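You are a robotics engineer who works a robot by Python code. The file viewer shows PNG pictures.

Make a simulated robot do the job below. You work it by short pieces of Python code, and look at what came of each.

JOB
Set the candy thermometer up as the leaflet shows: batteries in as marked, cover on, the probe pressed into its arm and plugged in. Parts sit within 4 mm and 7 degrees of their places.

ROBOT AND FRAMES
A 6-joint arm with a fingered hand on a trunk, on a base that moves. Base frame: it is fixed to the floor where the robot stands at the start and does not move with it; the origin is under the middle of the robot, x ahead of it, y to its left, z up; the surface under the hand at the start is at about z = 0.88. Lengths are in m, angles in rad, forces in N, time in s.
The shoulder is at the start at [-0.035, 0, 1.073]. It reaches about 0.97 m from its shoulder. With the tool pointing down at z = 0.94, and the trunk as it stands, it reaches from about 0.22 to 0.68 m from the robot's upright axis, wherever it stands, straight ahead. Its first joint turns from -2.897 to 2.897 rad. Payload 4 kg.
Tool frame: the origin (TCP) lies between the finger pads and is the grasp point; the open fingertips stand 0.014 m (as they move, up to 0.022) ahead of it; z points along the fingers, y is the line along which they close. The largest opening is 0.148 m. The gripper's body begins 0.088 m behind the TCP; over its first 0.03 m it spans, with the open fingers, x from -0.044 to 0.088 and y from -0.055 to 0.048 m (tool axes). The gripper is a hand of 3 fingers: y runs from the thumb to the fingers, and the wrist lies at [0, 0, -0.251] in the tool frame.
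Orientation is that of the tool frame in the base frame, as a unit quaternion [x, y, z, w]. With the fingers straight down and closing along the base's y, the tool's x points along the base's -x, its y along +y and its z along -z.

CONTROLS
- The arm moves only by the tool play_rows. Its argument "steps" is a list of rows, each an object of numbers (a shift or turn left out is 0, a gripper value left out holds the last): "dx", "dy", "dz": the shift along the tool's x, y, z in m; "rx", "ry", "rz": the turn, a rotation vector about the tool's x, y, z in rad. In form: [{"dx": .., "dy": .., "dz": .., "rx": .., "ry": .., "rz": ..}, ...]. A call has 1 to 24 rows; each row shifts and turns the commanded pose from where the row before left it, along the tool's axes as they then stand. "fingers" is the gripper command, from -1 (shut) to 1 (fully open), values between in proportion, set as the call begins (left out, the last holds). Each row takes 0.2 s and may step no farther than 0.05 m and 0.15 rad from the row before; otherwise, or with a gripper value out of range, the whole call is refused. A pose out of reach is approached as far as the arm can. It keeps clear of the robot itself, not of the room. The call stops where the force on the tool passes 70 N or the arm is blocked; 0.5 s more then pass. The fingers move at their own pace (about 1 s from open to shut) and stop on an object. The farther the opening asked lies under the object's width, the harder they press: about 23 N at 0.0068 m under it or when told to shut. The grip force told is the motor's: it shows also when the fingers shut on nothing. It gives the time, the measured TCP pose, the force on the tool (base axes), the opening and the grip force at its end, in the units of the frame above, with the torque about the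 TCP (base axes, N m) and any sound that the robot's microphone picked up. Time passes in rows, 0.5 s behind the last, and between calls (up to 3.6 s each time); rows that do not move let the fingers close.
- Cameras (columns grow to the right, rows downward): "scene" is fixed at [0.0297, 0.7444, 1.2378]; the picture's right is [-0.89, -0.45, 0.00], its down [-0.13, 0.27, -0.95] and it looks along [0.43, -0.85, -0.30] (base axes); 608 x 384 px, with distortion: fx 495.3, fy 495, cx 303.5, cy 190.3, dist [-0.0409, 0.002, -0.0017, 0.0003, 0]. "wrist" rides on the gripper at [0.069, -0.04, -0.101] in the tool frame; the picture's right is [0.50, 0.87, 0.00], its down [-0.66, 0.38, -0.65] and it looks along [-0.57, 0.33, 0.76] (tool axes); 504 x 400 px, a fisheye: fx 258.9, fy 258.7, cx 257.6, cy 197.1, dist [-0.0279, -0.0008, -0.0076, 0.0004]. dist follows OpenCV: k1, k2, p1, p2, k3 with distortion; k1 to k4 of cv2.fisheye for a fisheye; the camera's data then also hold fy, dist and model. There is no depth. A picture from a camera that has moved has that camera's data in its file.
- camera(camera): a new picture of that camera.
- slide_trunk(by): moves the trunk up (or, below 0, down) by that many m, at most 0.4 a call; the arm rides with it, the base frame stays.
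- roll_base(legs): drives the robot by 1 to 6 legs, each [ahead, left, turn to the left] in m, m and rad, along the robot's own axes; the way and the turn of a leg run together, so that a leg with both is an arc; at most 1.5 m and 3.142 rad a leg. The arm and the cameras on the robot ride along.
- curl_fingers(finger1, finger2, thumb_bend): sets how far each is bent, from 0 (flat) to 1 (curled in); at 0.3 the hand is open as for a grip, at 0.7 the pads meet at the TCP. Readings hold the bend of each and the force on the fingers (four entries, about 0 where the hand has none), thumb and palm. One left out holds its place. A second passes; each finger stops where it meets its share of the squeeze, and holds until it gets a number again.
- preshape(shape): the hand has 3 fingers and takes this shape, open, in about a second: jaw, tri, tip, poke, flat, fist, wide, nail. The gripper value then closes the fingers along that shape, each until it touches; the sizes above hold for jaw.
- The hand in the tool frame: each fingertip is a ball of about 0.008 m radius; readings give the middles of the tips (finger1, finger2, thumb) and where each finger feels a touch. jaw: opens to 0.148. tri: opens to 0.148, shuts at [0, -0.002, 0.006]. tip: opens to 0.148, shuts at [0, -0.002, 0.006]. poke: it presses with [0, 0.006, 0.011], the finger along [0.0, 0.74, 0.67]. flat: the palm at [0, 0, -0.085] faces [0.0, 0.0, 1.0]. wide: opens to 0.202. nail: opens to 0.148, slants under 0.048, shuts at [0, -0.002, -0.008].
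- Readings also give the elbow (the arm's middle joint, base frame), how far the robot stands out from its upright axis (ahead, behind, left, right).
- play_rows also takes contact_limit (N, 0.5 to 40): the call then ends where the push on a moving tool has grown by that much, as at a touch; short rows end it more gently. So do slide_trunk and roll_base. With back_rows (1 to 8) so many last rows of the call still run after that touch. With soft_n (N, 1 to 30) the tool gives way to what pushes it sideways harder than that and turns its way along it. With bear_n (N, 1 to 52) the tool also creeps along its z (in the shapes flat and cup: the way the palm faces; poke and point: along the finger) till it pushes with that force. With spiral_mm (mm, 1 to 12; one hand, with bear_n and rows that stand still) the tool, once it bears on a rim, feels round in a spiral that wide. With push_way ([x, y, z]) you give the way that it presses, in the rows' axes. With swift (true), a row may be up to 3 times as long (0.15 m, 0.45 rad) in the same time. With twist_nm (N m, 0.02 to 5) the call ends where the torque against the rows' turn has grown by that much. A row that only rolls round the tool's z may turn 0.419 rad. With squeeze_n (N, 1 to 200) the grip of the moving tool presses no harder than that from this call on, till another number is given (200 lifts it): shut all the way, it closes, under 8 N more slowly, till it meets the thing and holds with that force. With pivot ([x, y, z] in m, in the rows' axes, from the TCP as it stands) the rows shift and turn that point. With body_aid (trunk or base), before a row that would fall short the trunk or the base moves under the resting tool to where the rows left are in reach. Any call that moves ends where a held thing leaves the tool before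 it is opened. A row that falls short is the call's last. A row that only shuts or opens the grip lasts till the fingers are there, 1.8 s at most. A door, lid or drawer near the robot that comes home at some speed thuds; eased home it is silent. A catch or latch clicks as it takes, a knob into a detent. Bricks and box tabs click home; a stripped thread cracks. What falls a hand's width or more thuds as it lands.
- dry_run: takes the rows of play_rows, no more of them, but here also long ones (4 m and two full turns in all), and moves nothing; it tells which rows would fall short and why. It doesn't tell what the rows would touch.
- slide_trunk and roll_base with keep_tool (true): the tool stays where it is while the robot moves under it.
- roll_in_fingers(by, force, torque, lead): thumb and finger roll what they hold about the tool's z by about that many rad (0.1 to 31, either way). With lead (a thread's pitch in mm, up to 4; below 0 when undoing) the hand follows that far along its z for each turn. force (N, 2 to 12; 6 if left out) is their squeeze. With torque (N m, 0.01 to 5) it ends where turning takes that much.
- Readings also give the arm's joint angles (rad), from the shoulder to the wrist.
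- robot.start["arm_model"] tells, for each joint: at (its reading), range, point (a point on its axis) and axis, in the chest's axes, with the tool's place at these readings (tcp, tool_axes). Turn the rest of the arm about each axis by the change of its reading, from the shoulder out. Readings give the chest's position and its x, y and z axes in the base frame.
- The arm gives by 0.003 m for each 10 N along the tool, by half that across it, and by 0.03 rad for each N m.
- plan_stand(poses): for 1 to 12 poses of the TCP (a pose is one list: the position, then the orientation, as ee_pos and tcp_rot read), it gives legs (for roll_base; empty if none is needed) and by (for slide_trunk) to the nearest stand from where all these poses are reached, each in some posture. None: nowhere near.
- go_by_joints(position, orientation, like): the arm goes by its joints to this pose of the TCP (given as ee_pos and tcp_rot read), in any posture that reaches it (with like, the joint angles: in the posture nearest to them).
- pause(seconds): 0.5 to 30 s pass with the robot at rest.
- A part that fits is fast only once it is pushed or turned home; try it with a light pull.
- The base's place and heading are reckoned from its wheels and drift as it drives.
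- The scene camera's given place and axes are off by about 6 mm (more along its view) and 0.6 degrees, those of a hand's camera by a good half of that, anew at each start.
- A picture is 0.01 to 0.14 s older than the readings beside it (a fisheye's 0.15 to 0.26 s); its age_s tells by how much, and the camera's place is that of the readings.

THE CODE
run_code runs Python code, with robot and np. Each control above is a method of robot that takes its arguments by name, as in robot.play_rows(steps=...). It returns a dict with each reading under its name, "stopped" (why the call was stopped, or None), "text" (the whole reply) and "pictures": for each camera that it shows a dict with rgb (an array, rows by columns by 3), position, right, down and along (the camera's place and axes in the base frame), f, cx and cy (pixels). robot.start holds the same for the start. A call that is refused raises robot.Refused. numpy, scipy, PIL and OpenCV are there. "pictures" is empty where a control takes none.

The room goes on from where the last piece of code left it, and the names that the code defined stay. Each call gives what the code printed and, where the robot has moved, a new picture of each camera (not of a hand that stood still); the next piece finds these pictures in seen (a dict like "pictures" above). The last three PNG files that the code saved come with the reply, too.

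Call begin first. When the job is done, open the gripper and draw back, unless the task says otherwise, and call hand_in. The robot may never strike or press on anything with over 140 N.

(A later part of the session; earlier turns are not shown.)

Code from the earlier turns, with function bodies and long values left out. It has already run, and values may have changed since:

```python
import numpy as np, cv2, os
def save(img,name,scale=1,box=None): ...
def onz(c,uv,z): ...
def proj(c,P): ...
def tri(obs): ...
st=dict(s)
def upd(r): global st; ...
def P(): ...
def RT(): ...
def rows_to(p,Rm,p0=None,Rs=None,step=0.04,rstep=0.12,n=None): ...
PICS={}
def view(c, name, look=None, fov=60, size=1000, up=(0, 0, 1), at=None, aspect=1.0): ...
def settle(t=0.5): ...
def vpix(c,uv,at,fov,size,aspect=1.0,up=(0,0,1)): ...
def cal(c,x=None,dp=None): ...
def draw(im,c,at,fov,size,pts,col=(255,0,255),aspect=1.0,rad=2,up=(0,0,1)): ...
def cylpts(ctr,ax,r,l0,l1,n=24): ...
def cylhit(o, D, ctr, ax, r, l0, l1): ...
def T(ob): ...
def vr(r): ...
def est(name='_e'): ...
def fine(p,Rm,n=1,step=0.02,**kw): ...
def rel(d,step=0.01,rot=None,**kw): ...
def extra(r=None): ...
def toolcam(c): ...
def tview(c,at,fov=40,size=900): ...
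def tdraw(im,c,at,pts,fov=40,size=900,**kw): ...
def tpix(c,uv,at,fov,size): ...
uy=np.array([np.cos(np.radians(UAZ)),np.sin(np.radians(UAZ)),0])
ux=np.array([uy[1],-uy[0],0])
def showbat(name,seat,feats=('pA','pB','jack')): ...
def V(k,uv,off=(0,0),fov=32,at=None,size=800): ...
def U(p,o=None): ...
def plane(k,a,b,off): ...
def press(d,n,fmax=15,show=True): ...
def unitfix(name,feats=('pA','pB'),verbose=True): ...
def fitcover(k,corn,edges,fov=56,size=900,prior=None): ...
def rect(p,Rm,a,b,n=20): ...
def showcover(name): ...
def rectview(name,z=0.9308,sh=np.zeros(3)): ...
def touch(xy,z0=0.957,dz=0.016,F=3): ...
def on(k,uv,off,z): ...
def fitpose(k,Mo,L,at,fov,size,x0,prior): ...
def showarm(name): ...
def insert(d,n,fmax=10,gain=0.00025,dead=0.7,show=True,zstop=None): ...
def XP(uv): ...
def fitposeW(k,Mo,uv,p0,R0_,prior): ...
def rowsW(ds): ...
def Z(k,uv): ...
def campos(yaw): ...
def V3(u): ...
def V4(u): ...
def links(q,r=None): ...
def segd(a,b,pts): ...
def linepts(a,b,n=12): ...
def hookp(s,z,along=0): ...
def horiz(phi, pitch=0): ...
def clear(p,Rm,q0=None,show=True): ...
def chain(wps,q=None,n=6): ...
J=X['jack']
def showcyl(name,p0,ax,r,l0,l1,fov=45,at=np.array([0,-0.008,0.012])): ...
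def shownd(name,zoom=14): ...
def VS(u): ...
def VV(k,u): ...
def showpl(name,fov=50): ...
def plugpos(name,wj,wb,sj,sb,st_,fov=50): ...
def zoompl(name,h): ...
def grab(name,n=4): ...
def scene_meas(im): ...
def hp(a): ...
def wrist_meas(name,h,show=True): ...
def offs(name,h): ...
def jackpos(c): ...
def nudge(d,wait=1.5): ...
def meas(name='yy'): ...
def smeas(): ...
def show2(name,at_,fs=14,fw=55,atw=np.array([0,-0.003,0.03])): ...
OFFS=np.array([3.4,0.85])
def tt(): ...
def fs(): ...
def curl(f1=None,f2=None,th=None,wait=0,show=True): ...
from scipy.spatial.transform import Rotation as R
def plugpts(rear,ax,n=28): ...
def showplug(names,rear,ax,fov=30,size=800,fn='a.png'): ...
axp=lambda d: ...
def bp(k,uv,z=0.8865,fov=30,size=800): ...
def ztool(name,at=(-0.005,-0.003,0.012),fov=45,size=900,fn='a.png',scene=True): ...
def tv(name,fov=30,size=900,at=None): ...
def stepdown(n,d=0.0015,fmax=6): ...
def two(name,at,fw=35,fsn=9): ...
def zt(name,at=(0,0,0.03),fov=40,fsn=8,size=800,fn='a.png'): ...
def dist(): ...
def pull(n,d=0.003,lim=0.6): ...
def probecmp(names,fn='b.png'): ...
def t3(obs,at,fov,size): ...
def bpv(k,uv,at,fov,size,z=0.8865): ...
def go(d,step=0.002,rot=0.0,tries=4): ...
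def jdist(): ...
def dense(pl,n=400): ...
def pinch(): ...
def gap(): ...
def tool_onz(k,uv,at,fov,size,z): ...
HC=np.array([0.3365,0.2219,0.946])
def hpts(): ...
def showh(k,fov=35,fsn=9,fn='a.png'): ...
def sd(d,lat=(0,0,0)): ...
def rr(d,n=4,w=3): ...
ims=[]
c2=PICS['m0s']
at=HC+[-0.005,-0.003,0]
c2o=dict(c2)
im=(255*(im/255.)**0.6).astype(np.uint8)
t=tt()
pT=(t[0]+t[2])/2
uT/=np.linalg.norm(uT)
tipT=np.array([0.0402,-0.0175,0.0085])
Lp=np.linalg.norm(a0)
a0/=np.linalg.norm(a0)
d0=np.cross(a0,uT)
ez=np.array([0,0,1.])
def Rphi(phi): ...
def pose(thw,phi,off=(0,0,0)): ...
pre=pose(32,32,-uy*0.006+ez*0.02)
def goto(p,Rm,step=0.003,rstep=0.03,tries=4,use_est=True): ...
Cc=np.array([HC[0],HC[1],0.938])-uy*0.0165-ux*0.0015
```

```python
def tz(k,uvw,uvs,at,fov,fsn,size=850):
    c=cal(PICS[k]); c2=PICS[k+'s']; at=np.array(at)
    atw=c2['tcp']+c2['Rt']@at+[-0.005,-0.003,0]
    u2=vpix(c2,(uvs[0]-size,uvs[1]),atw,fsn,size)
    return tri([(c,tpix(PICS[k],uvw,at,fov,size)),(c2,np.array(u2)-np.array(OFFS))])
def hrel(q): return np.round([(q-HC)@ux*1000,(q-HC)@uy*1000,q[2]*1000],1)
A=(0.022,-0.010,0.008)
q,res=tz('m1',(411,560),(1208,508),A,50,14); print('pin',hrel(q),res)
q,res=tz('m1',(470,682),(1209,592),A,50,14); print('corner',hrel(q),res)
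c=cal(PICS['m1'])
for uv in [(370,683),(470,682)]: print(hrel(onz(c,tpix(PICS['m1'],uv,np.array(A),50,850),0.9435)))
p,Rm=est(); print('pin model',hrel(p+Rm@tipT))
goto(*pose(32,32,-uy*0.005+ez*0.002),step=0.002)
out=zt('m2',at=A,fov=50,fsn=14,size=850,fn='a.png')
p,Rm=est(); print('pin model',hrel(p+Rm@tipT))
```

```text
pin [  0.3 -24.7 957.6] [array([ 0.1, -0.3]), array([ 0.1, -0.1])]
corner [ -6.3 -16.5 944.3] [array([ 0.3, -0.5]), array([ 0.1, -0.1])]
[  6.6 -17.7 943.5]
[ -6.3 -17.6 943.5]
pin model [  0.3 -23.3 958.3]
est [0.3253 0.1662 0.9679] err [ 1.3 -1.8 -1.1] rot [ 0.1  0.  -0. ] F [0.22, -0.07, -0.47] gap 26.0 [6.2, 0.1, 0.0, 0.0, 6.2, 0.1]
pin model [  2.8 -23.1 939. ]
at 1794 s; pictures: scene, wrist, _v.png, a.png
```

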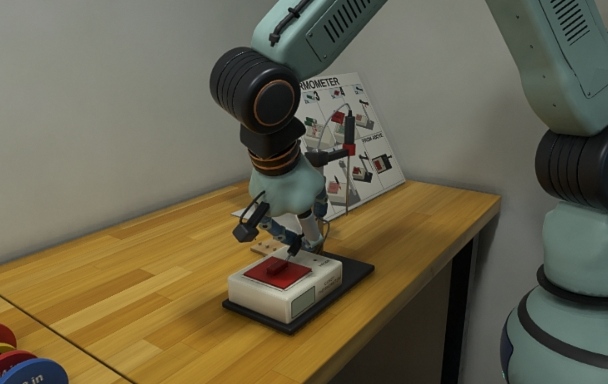

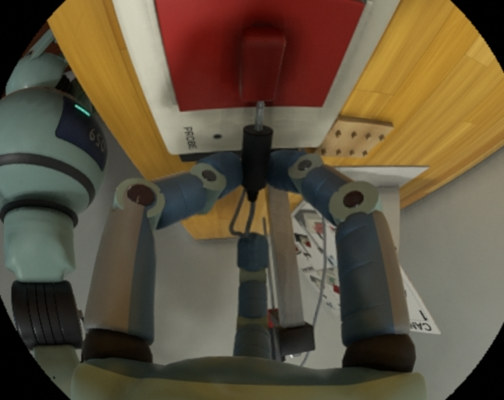

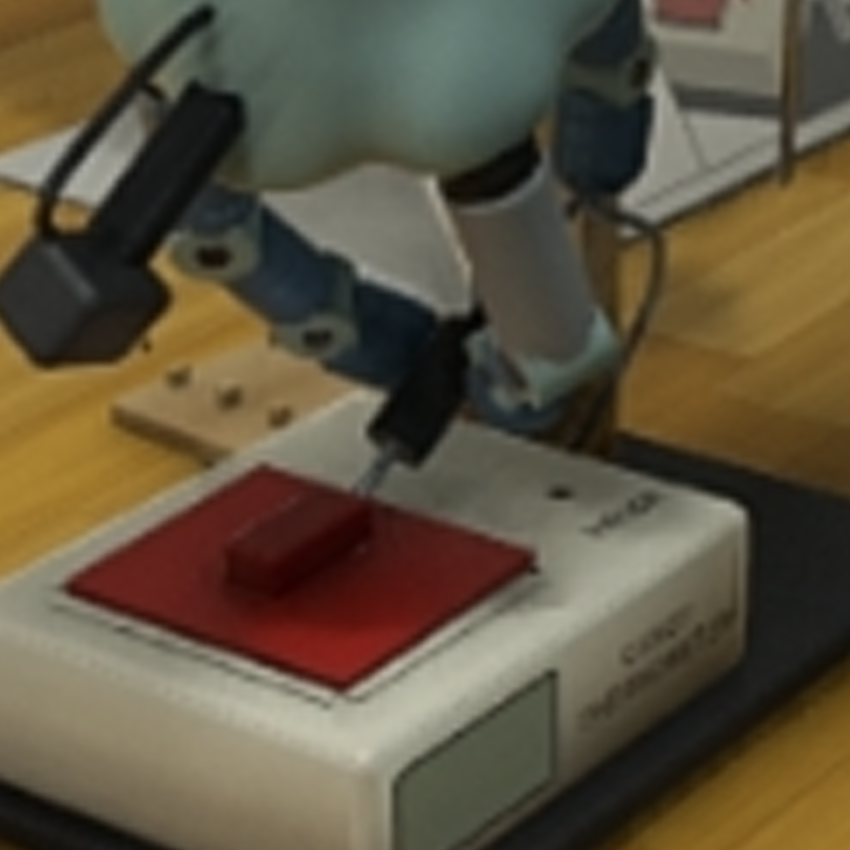

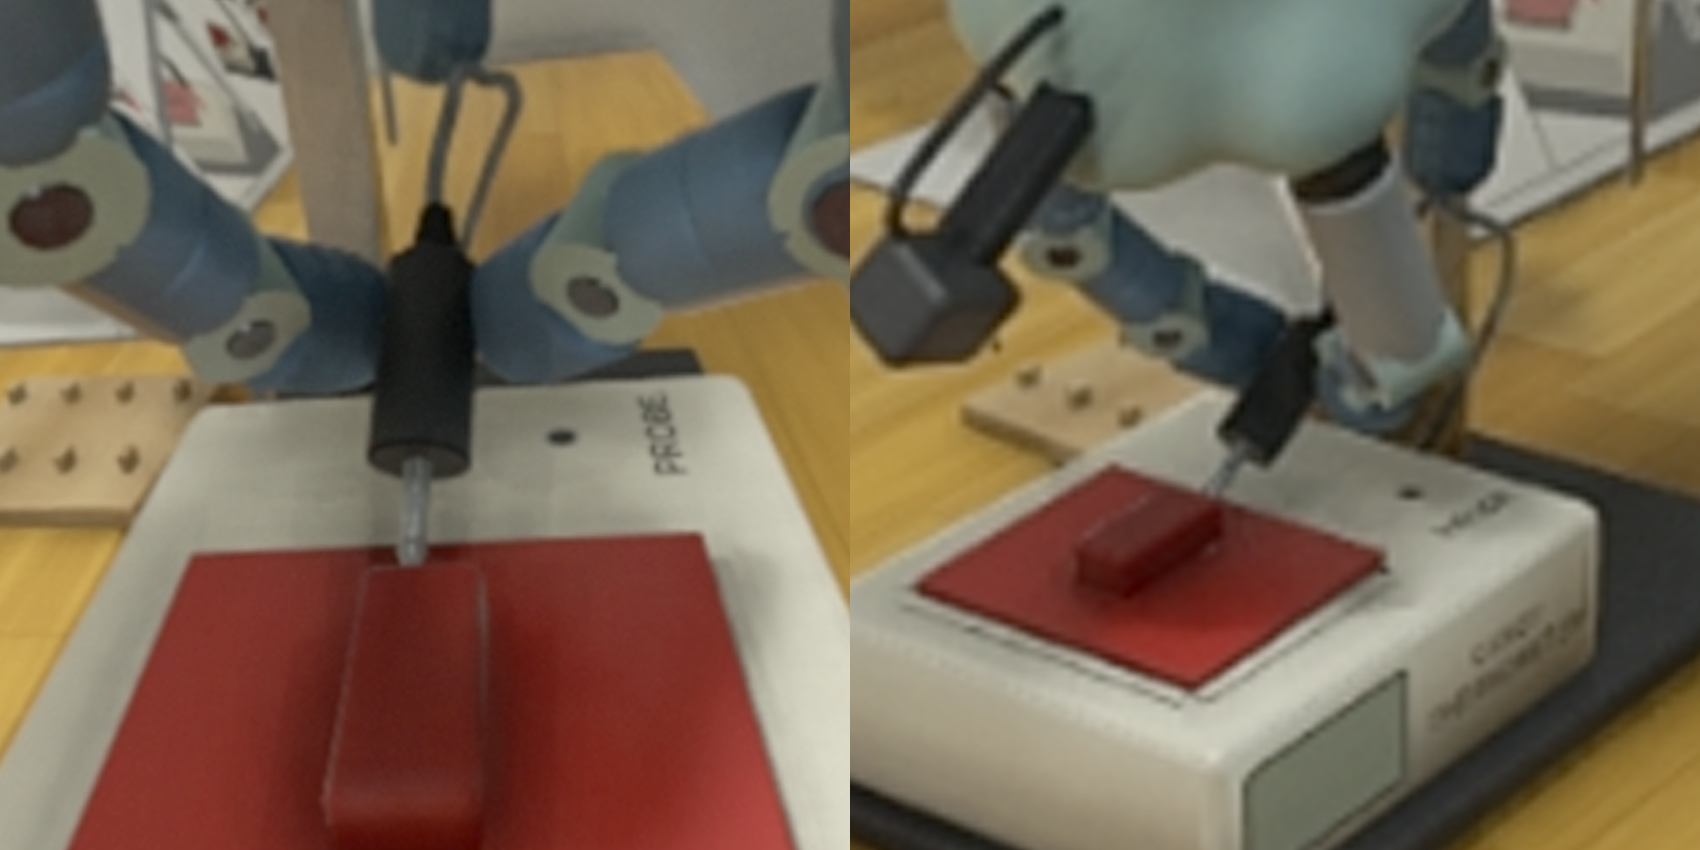

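```python
rr(uy*0.003-ux*0.001,n=3,w=6); print(st['mean force'])
for i in range(5):
    rr(uy*0.0013,n=1,w=8); F=np.array(st['mean force']); print(i,'Fuy %.2f Fz %.2f'%(F@uy,F[2]),st['finger forces'],'gap %.1f'%gap())
    if F@uy<-0.7: break
out=zt('m3',at=A,fov=50,fsn=14,size=850,fn='a.png')
p,Rm=est(); print('pin model',hrel(p+Rm@tipT),'pinch',hrel(p+Rm@pinch()))
```

```text
[-0.1, -0.02, -0.23]
0 Fuy -0.27 Fz 0.00 [6.3, 0.0, 0.0, 0.0, 6.4, 0.0] gap 26.0
1 Fuy -0.82 Fz 0.01 [6.4, 0.0, 0.1, 0.0, 6.4, 0.0] gap 26.0
pin model [  1.  -16.7 938.9] pinch [ -1.7 -48.2 958.6]
at 1801 s; pictures: scene, wrist, _v.png, a.png
```

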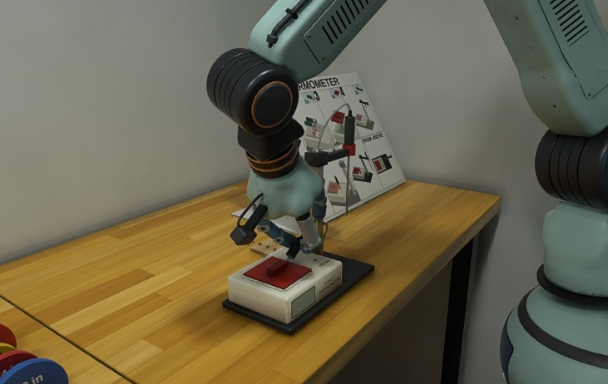

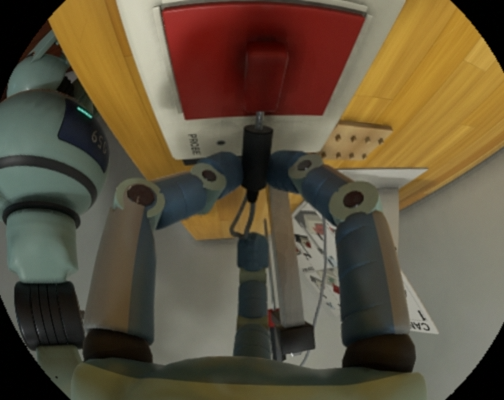

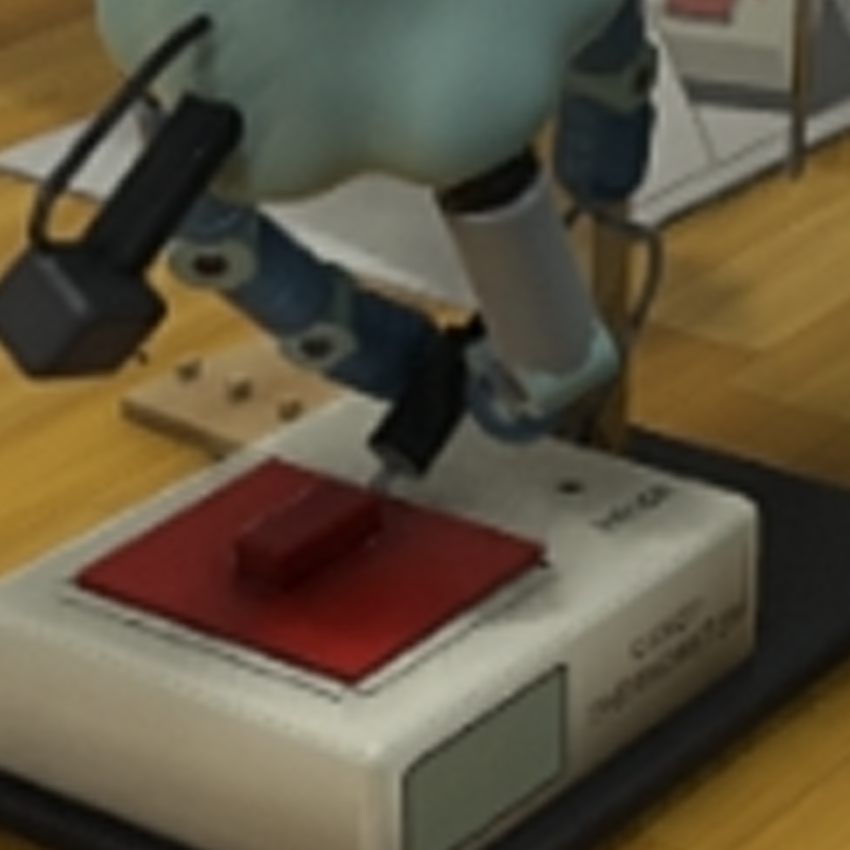

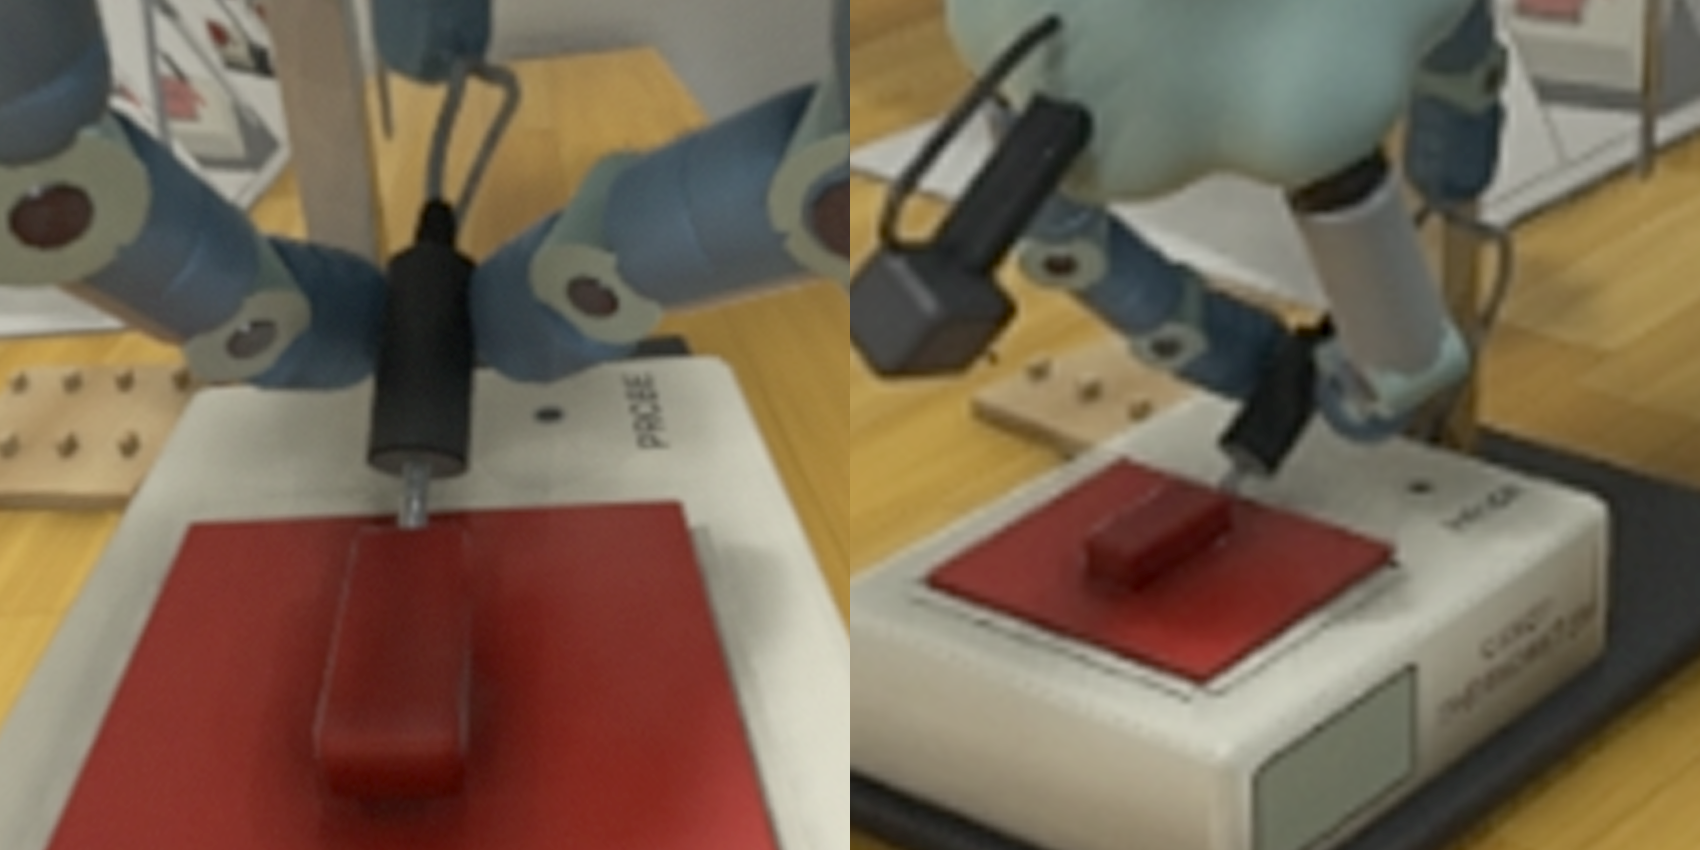

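```python
def arc(f1,f2,n=6,extra=(0,0,0),w=6):
    fs_=np.radians(np.linspace(f1,f2,n+1)); pts=[-Lp*(uy*np.cos(f)-ez*np.sin(f)) for f in fs_]
    rows=[dict(zip(('dx','dy','dz'),map(float,RT().T@(pts[i+1]-pts[i]+np.array(extra)/n)))) for i in range(n)]+[{}]*w
    upd(robot.play_rows(steps=rows)); F=np.array(st.get('mean force',st['ft_force']))
    p,Rm=est()
    print('arc',f2,'Fuy %.2f Fz %.2f'%(F@uy,F[2]),st['finger forces'],'gap %.1f'%gap(),'pinch',hrel(p+Rm@pinch()),st['stopped'])
arc(32,40,4); arc(40,47,4)
fs(); print(st.get('touch'))
out=zt('m4',at=A,fov=50,fsn=14,size=850,fn='a.png')
```

```text
arc 40 Fuy -1.50 Fz 0.43 [6.5, 0.0, 0.0, 0.0, 6.5, 0.0] gap 26.0 pinch [ -0.1 -44.8 962.6] None
arc 47 Fuy -0.65 Fz -0.38 [6.4, 0.0, 0.1, 0.1, 6.4, 0.0] gap 26.0 pinch [ -0.6 -42.7 966.6] None
bend [0.66, 0.48, 0.67] ff [6.4, 0.0, 0.1, 0.1, 6.4, 0.0] tips [[12.5, 9.3, 8.8], [-41.5, 24.0, 6.2], [0.2, -13.3, 5.4]] rho [15.6 47.9 13.3]
[[0.0085, 0.0044, 0.0064], None, [0.0019, -0.0081, 0.0064]]
at 1805 s; pictures: scene, wrist, _v.png, a.png
```

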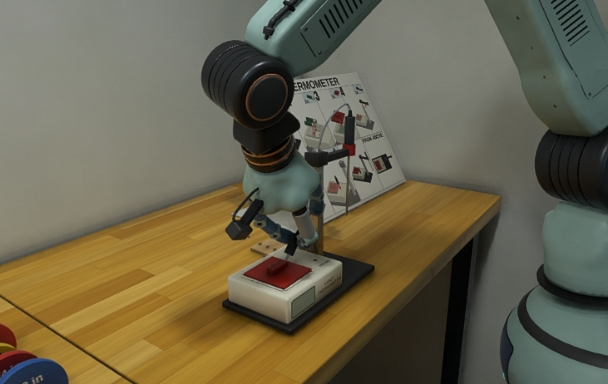

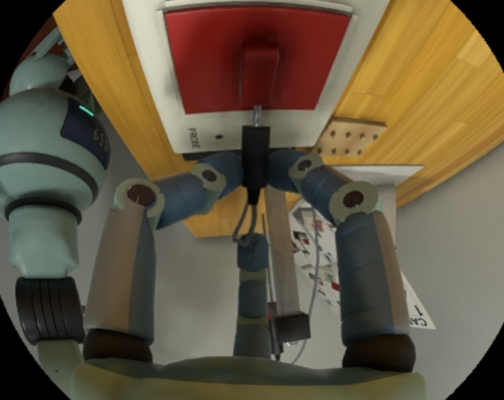

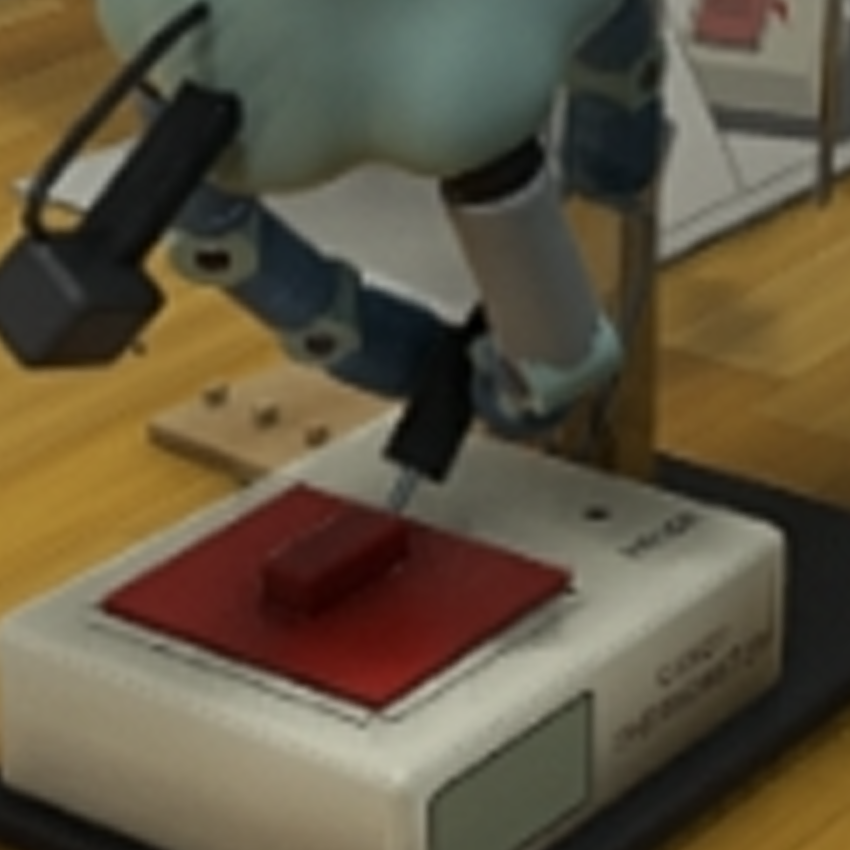

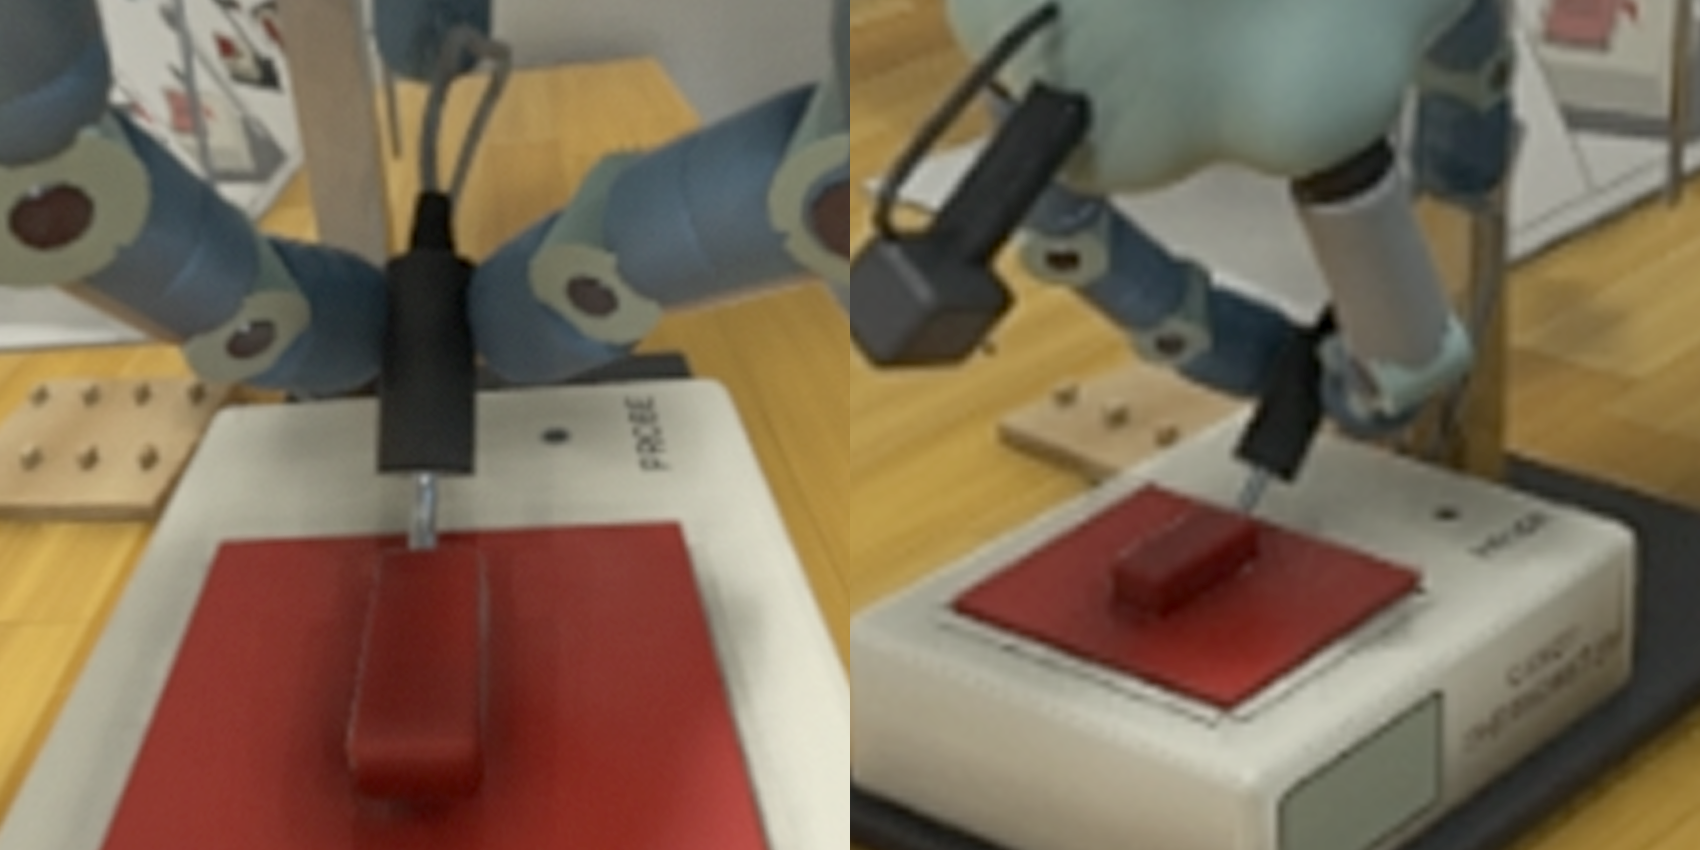

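```python
arc(47,54,4,extra=(0,0,-0.0008)); arc(54,61,4,extra=(0,0,-0.0003)); 
if gap()>24.8: arc(61,68,4)
fs(); print(st.get('touch'))
out=zt('m5',at=A,fov=50,fsn=14,size=850,fn='a.png')
```

```text
arc 54 Fuy -1.20 Fz 0.40 [6.5, 0.1, 0.0, 0.1, 6.2, 0.1] gap 26.0 pinch [ -1.2 -39.  968.9] None
arc 61 Fuy -0.64 Fz -0.49 [6.3, 0.1, 0.1, 0.0, 6.3, 0.0] gap 26.0 pinch [ -2.5 -34.9 970.4] None
arc 68 Fuy -0.73 Fz -0.05 [6.3, 0.0, 0.0, 0.0, 6.4, 0.1] gap 26.0 pinch [ -1.1 -30.  972.4] None
bend [0.66, 0.48, 0.67] ff [6.3, 0.0, 0.0, 0.0, 6.4, 0.1] tips [[12.5, 9.3, 8.8], [-41.5, 24.0, 6.2], [0.2, -13.3, 5.4]] rho [15.6 47.9 13.3]
[[0.0085, 0.0046, 0.0073], None, [0.0019, -0.0083, 0.006]]
at 1812 s; pictures: scene, wrist, _v.png, a.png
```

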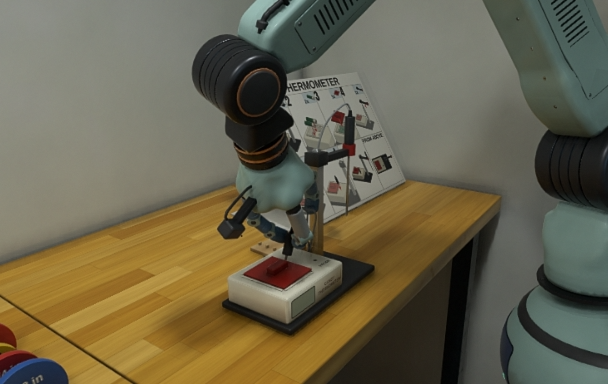

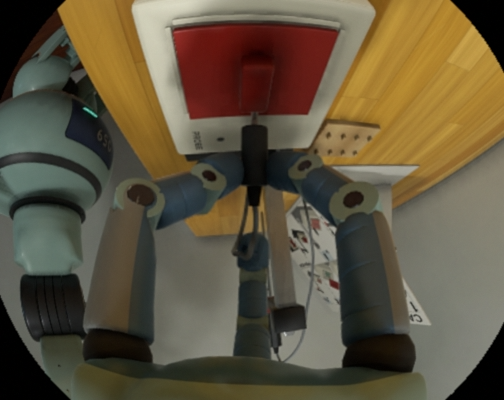

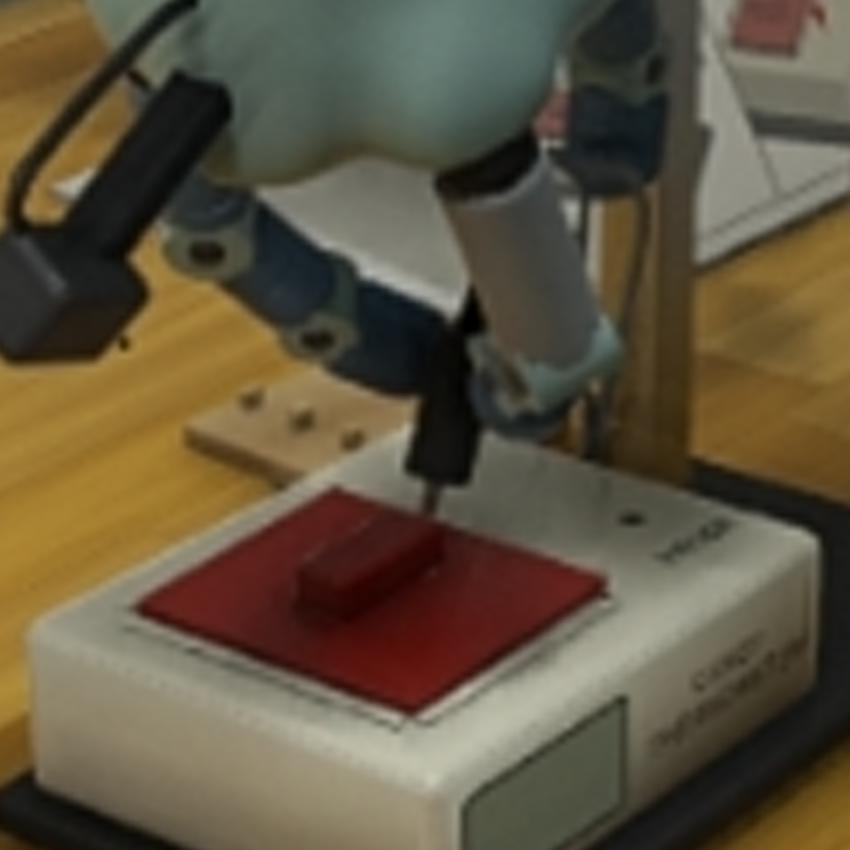

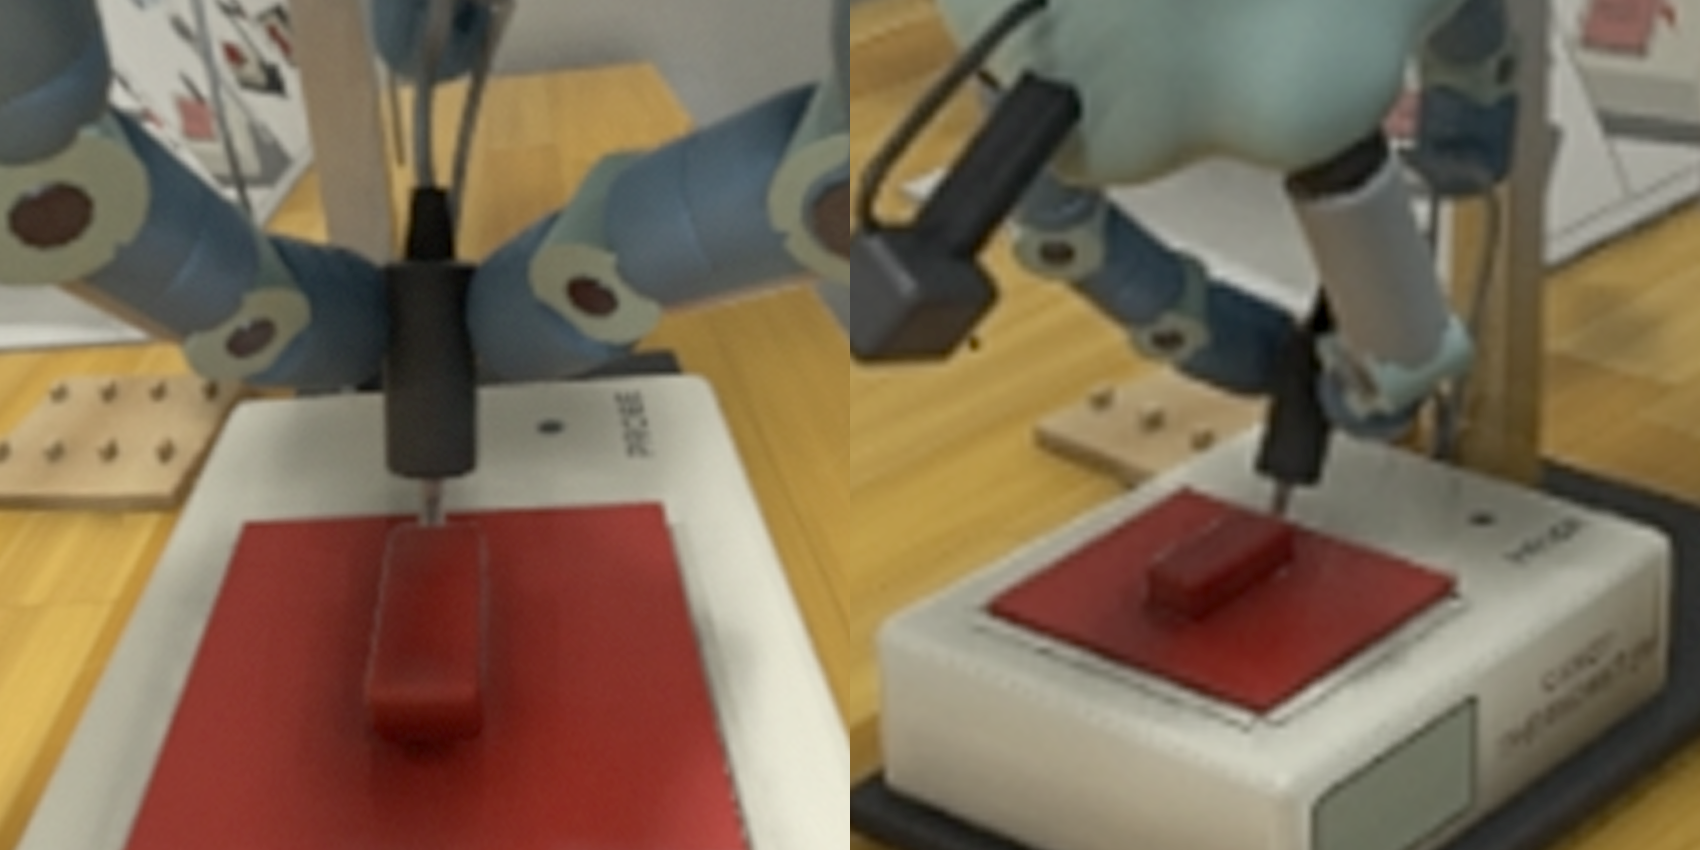

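```python
arc(68,76,4); 
if gap()>24.8: arc(76,84,4)
if gap()>24.8: arc(84,89,3)
fs(); print(st.get('touch'))
out=zt('m6',at=(0.012,-0.005,0.018),fov=40,fsn=10,size=850,fn='a.png')
```

```text
arc 76 Fuy -0.93 Fz 0.06 [6.5, 0.0, 0.0, 0.0, 6.3, 0.0] gap 26.0 pinch [ -1.8 -25.8 973. ] None
arc 84 Fuy -0.72 Fz 0.02 [6.2, 0.0, 0.1, 0.0, 6.3, 0.0] gap 26.0 pinch [ -0.5 -20.2 975.6] None
arc 89 Fuy -0.85 Fz -0.07 [6.3, 0.0, 0.0, 0.0, 6.5, 0.0] gap 26.0 pinch [ -0.3 -17.3 975.7] None
bend [0.66, 0.48, 0.67] ff [6.3, 0.0, 0.0, 0.0, 6.5, 0.0] tips [[12.5, 9.3, 8.8], [-41.5, 24.0, 6.2], [0.2, -13.3, 5.4]] rho [15.6 47.9 13.3]
[[0.0084, 0.0039, 0.008], None, [0.0019, -0.0084, 0.0063]]
at 1819 s; pictures: scene, wrist, _v.png, a.png
```

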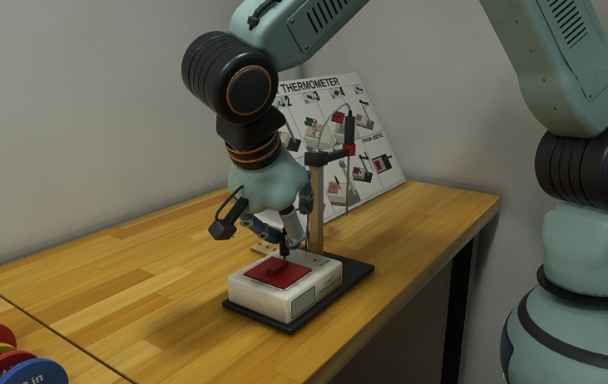

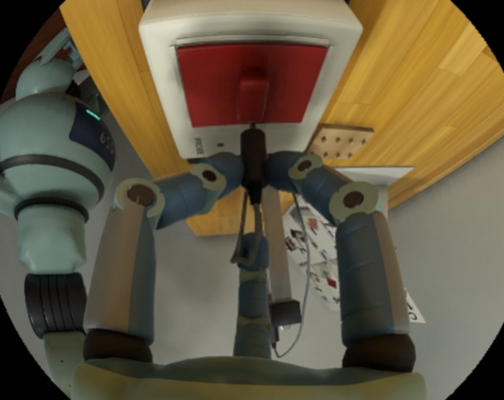

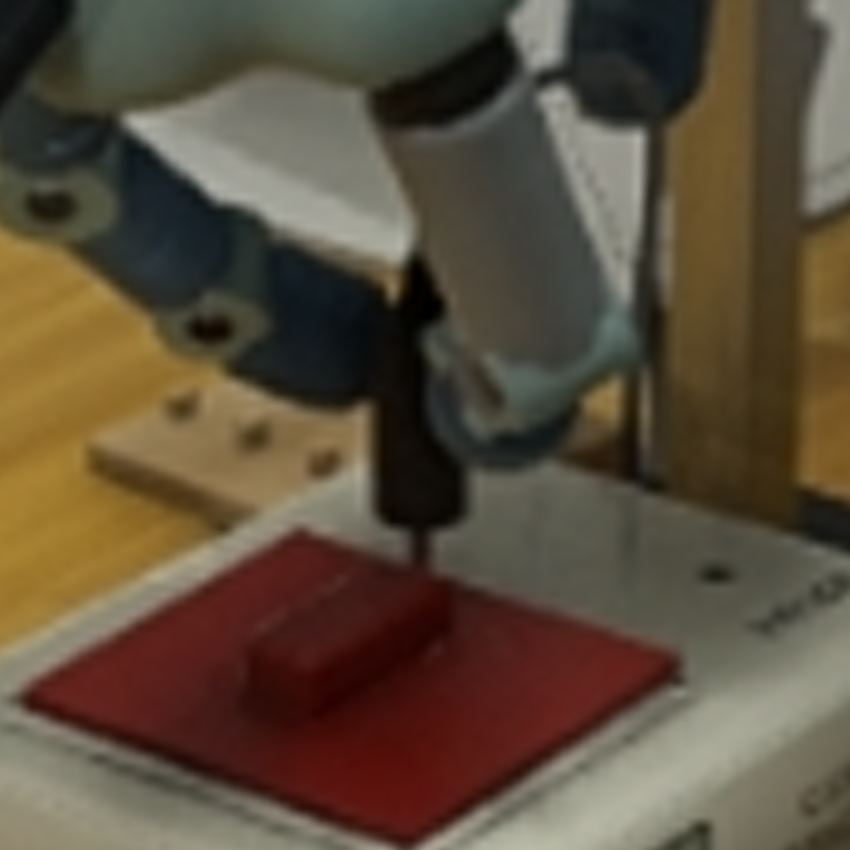

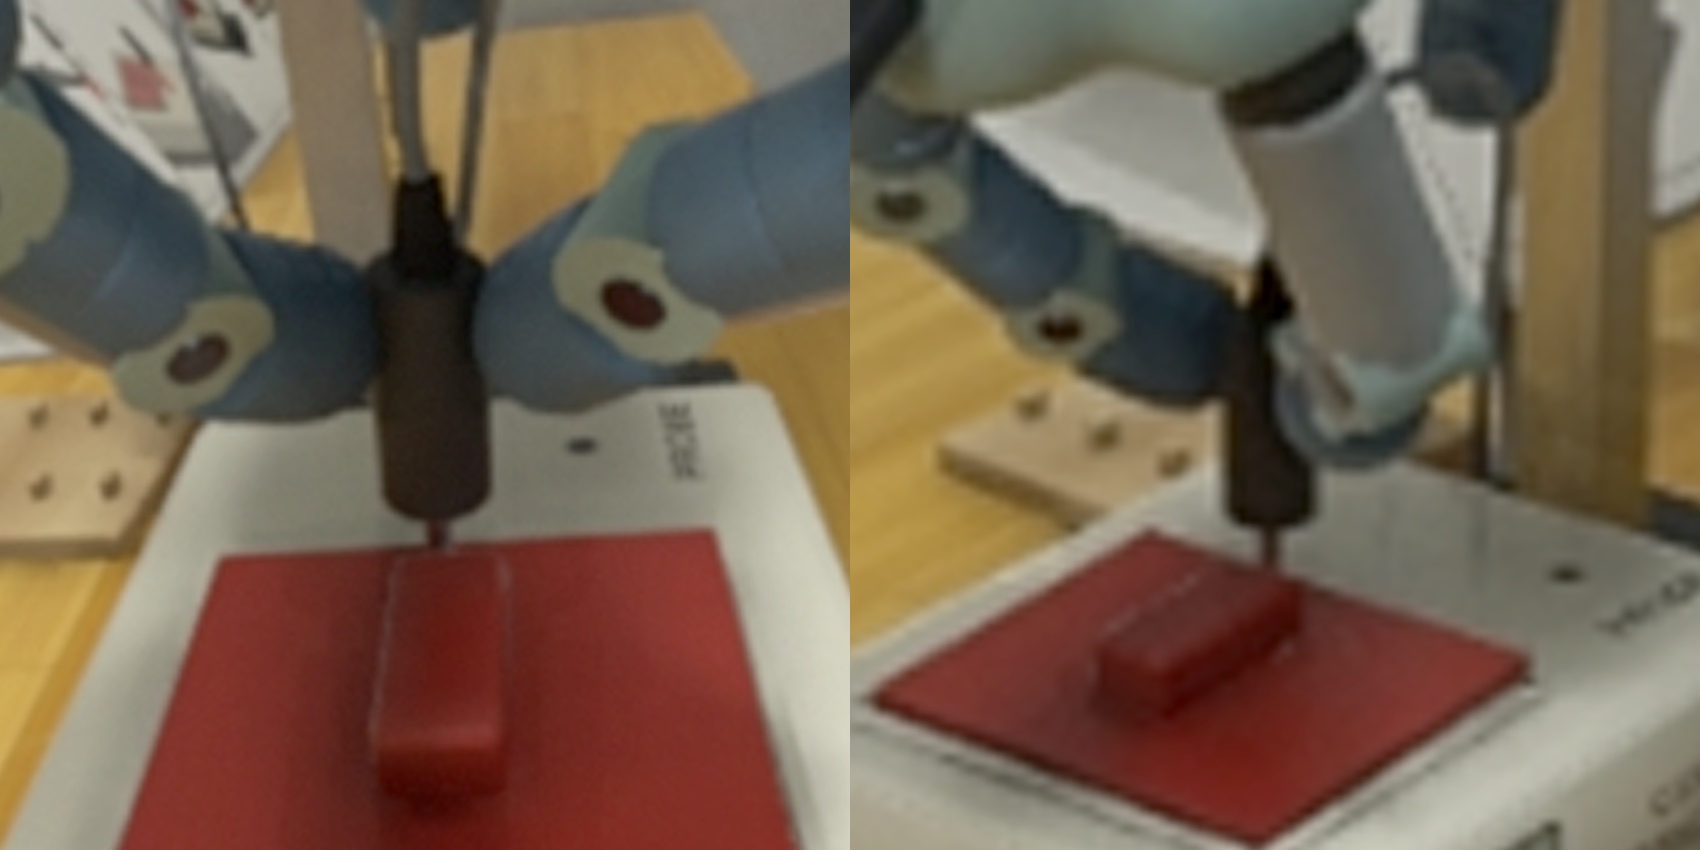

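```python
rr(-uy*0.004,n=3); rr(ez*0.002,n=2)
Rins=Rphi(32)
print(hrel(J))
pw=np.array([J[0],J[1],J[2]+0.006+Lp]); 
chain([(pw-Rins@pT,Rins),(pw-Rins@pT-ez*0.022,Rins)])
goto(pw-Rins@pT+ez*0.001,Rins,step=0.003)
A2=(0.016,-0.008,0.026)
out=zt('j0',at=A2,fov=30,fsn=7,size=850,fn='a.png')
```

```text
[-18.  -64.6 930.8]
[0.306 0.159 0.983] q [-0.76  0.22 -0.    2.   -0.57  1.23  1.71] err 0.0 elbow [0.11 0.08 1.41] {'stand': [0.304, 0.302, 0.238, 0.128], 'leaf': [0.489, 0.481, 0.419, 0.308]}
[0.306 0.159 0.961] q [-0.75  0.26 -0.    2.02 -0.58  1.18  1.74] err 0.0 elbow [0.12 0.09 1.4 ] {'stand': [0.299, 0.294, 0.228, 0.128], 'leaf': [0.489, 0.473, 0.411, 0.301]}
est [0.3055 0.1568 0.9862] err [-0.3 -2.5  1.9] rot [ 0.  0. -0.] F [0.08, 0.27, -0.28] gap 26.0 [6.2, 0.0, 0.0, 0.0, 6.3, 0.0]
at 1826 s; pictures: scene, wrist, _v.png, a.png
```

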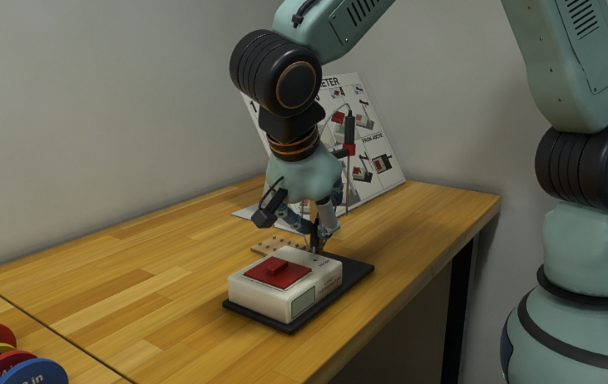

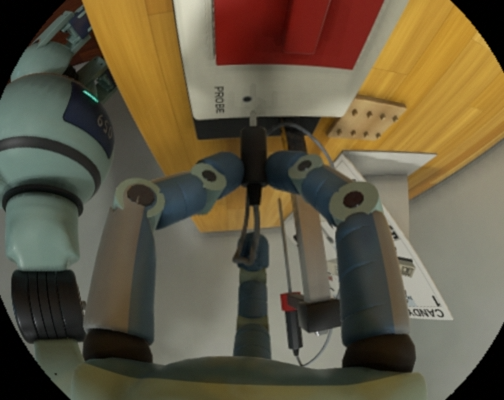

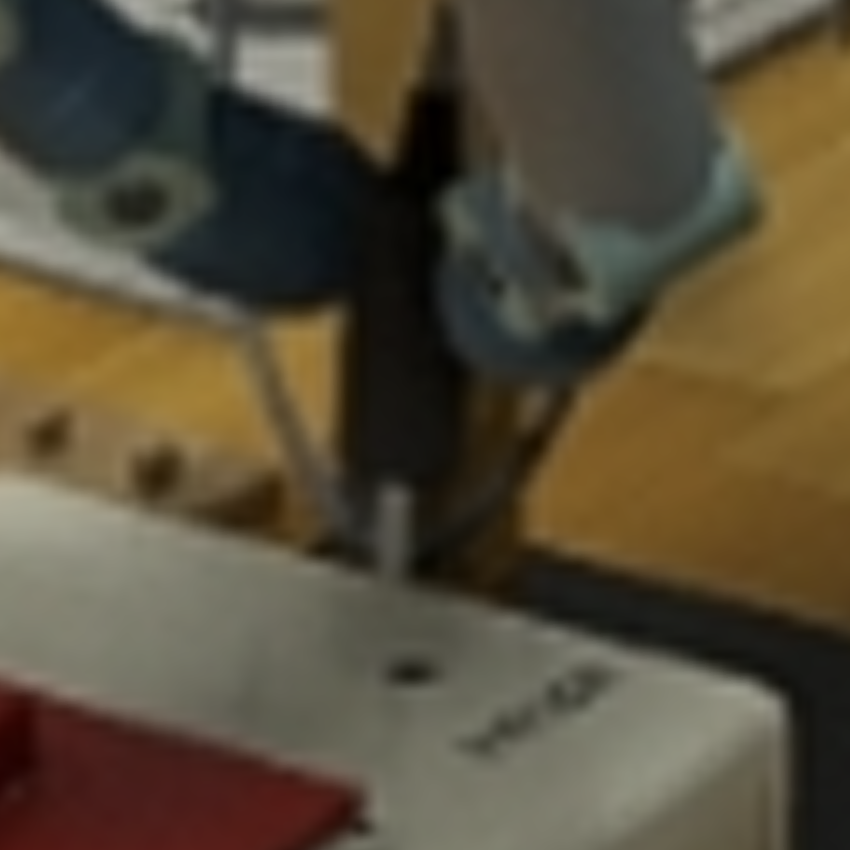

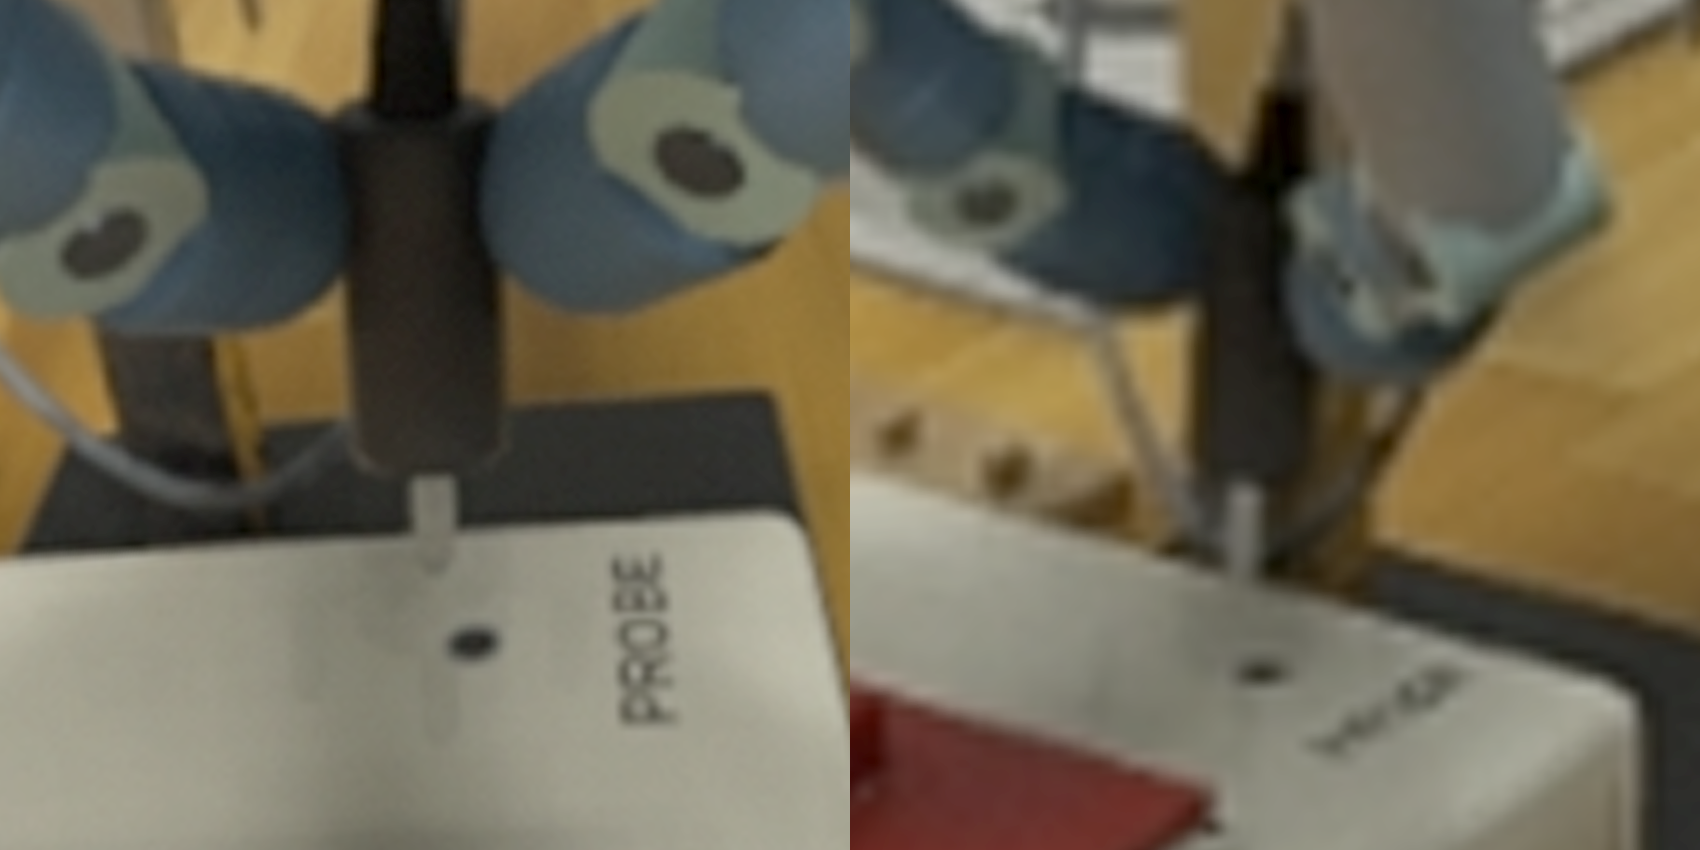

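```python
def tzd(k,pts,jack,at,fov,fsn,size=850):
    """differential triangulation: rays corrected so that the jack pixel maps to J"""
    c=cal(PICS[k]); c2=PICS[k+'s']; at=np.array(at)
    atw=c2['tcp']+c2['Rt']@at+[-0.005,-0.003,0]
    fw=lambda u:np.array(tpix(PICS[k],u,at,fov,size)).ravel(); fs2=lambda u:np.array(vpix(c2,(u[0]-size,u[1]),atw,fsn,size)).ravel()
    ow=fw(jack[0])-np.array(proj(c,J[None])).ravel(); os_=fs2(jack[1])-np.array(proj(c2,J[None])).ravel()
    print('jack px offsets',ow.round(2),os_.round(2))
    out=[]
    for w,s in pts:
        q,res=tri([(c,fw(w)-ow),(c2,fs2(s)-os_)]); d=q-J
        print('ux %.1f uy %.1f z %.1f'%(d@ux*1000,d@uy*1000,d[2]*1000),np.round(res,1).tolist()); out.append(q)
    return np.array(out)
Q=tzd('j0',[((436,573),(1243,584)),((432,440),(1247,455)),((418,105),(1272,175))],((473,643),(1261,671)),A2,30,7)
p,Rm=est(); d=p+Rm@pinch()-J; print('pinch ux %.1f uy %.1f z %.1f'%(d@ux*1000,d@uy*1000,d[2]*1000))
im=out.astype(float); im=np.clip((im/255)**0.55*300,0,255).astype(np.uint8); save(im,'a.png')
```

```text
jack px offsets [ 0.83 -0.11] [3.49 0.58]
ux 2.5 uy -0.1 z 8.9 [[-0.1, 0.4], [-0.1, 0.1]]
ux 1.1 uy 0.9 z 24.2 [[-0.0, 0.2], [-0.0, 0.1]]
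ux -1.2 uy -0.5 z 54.5 [[0.1, 0.7], [-0.0, 0.2]]
pinch ux 0.1 uy -2.5 z 46.2
at 1826 s; pictures: a.png
```

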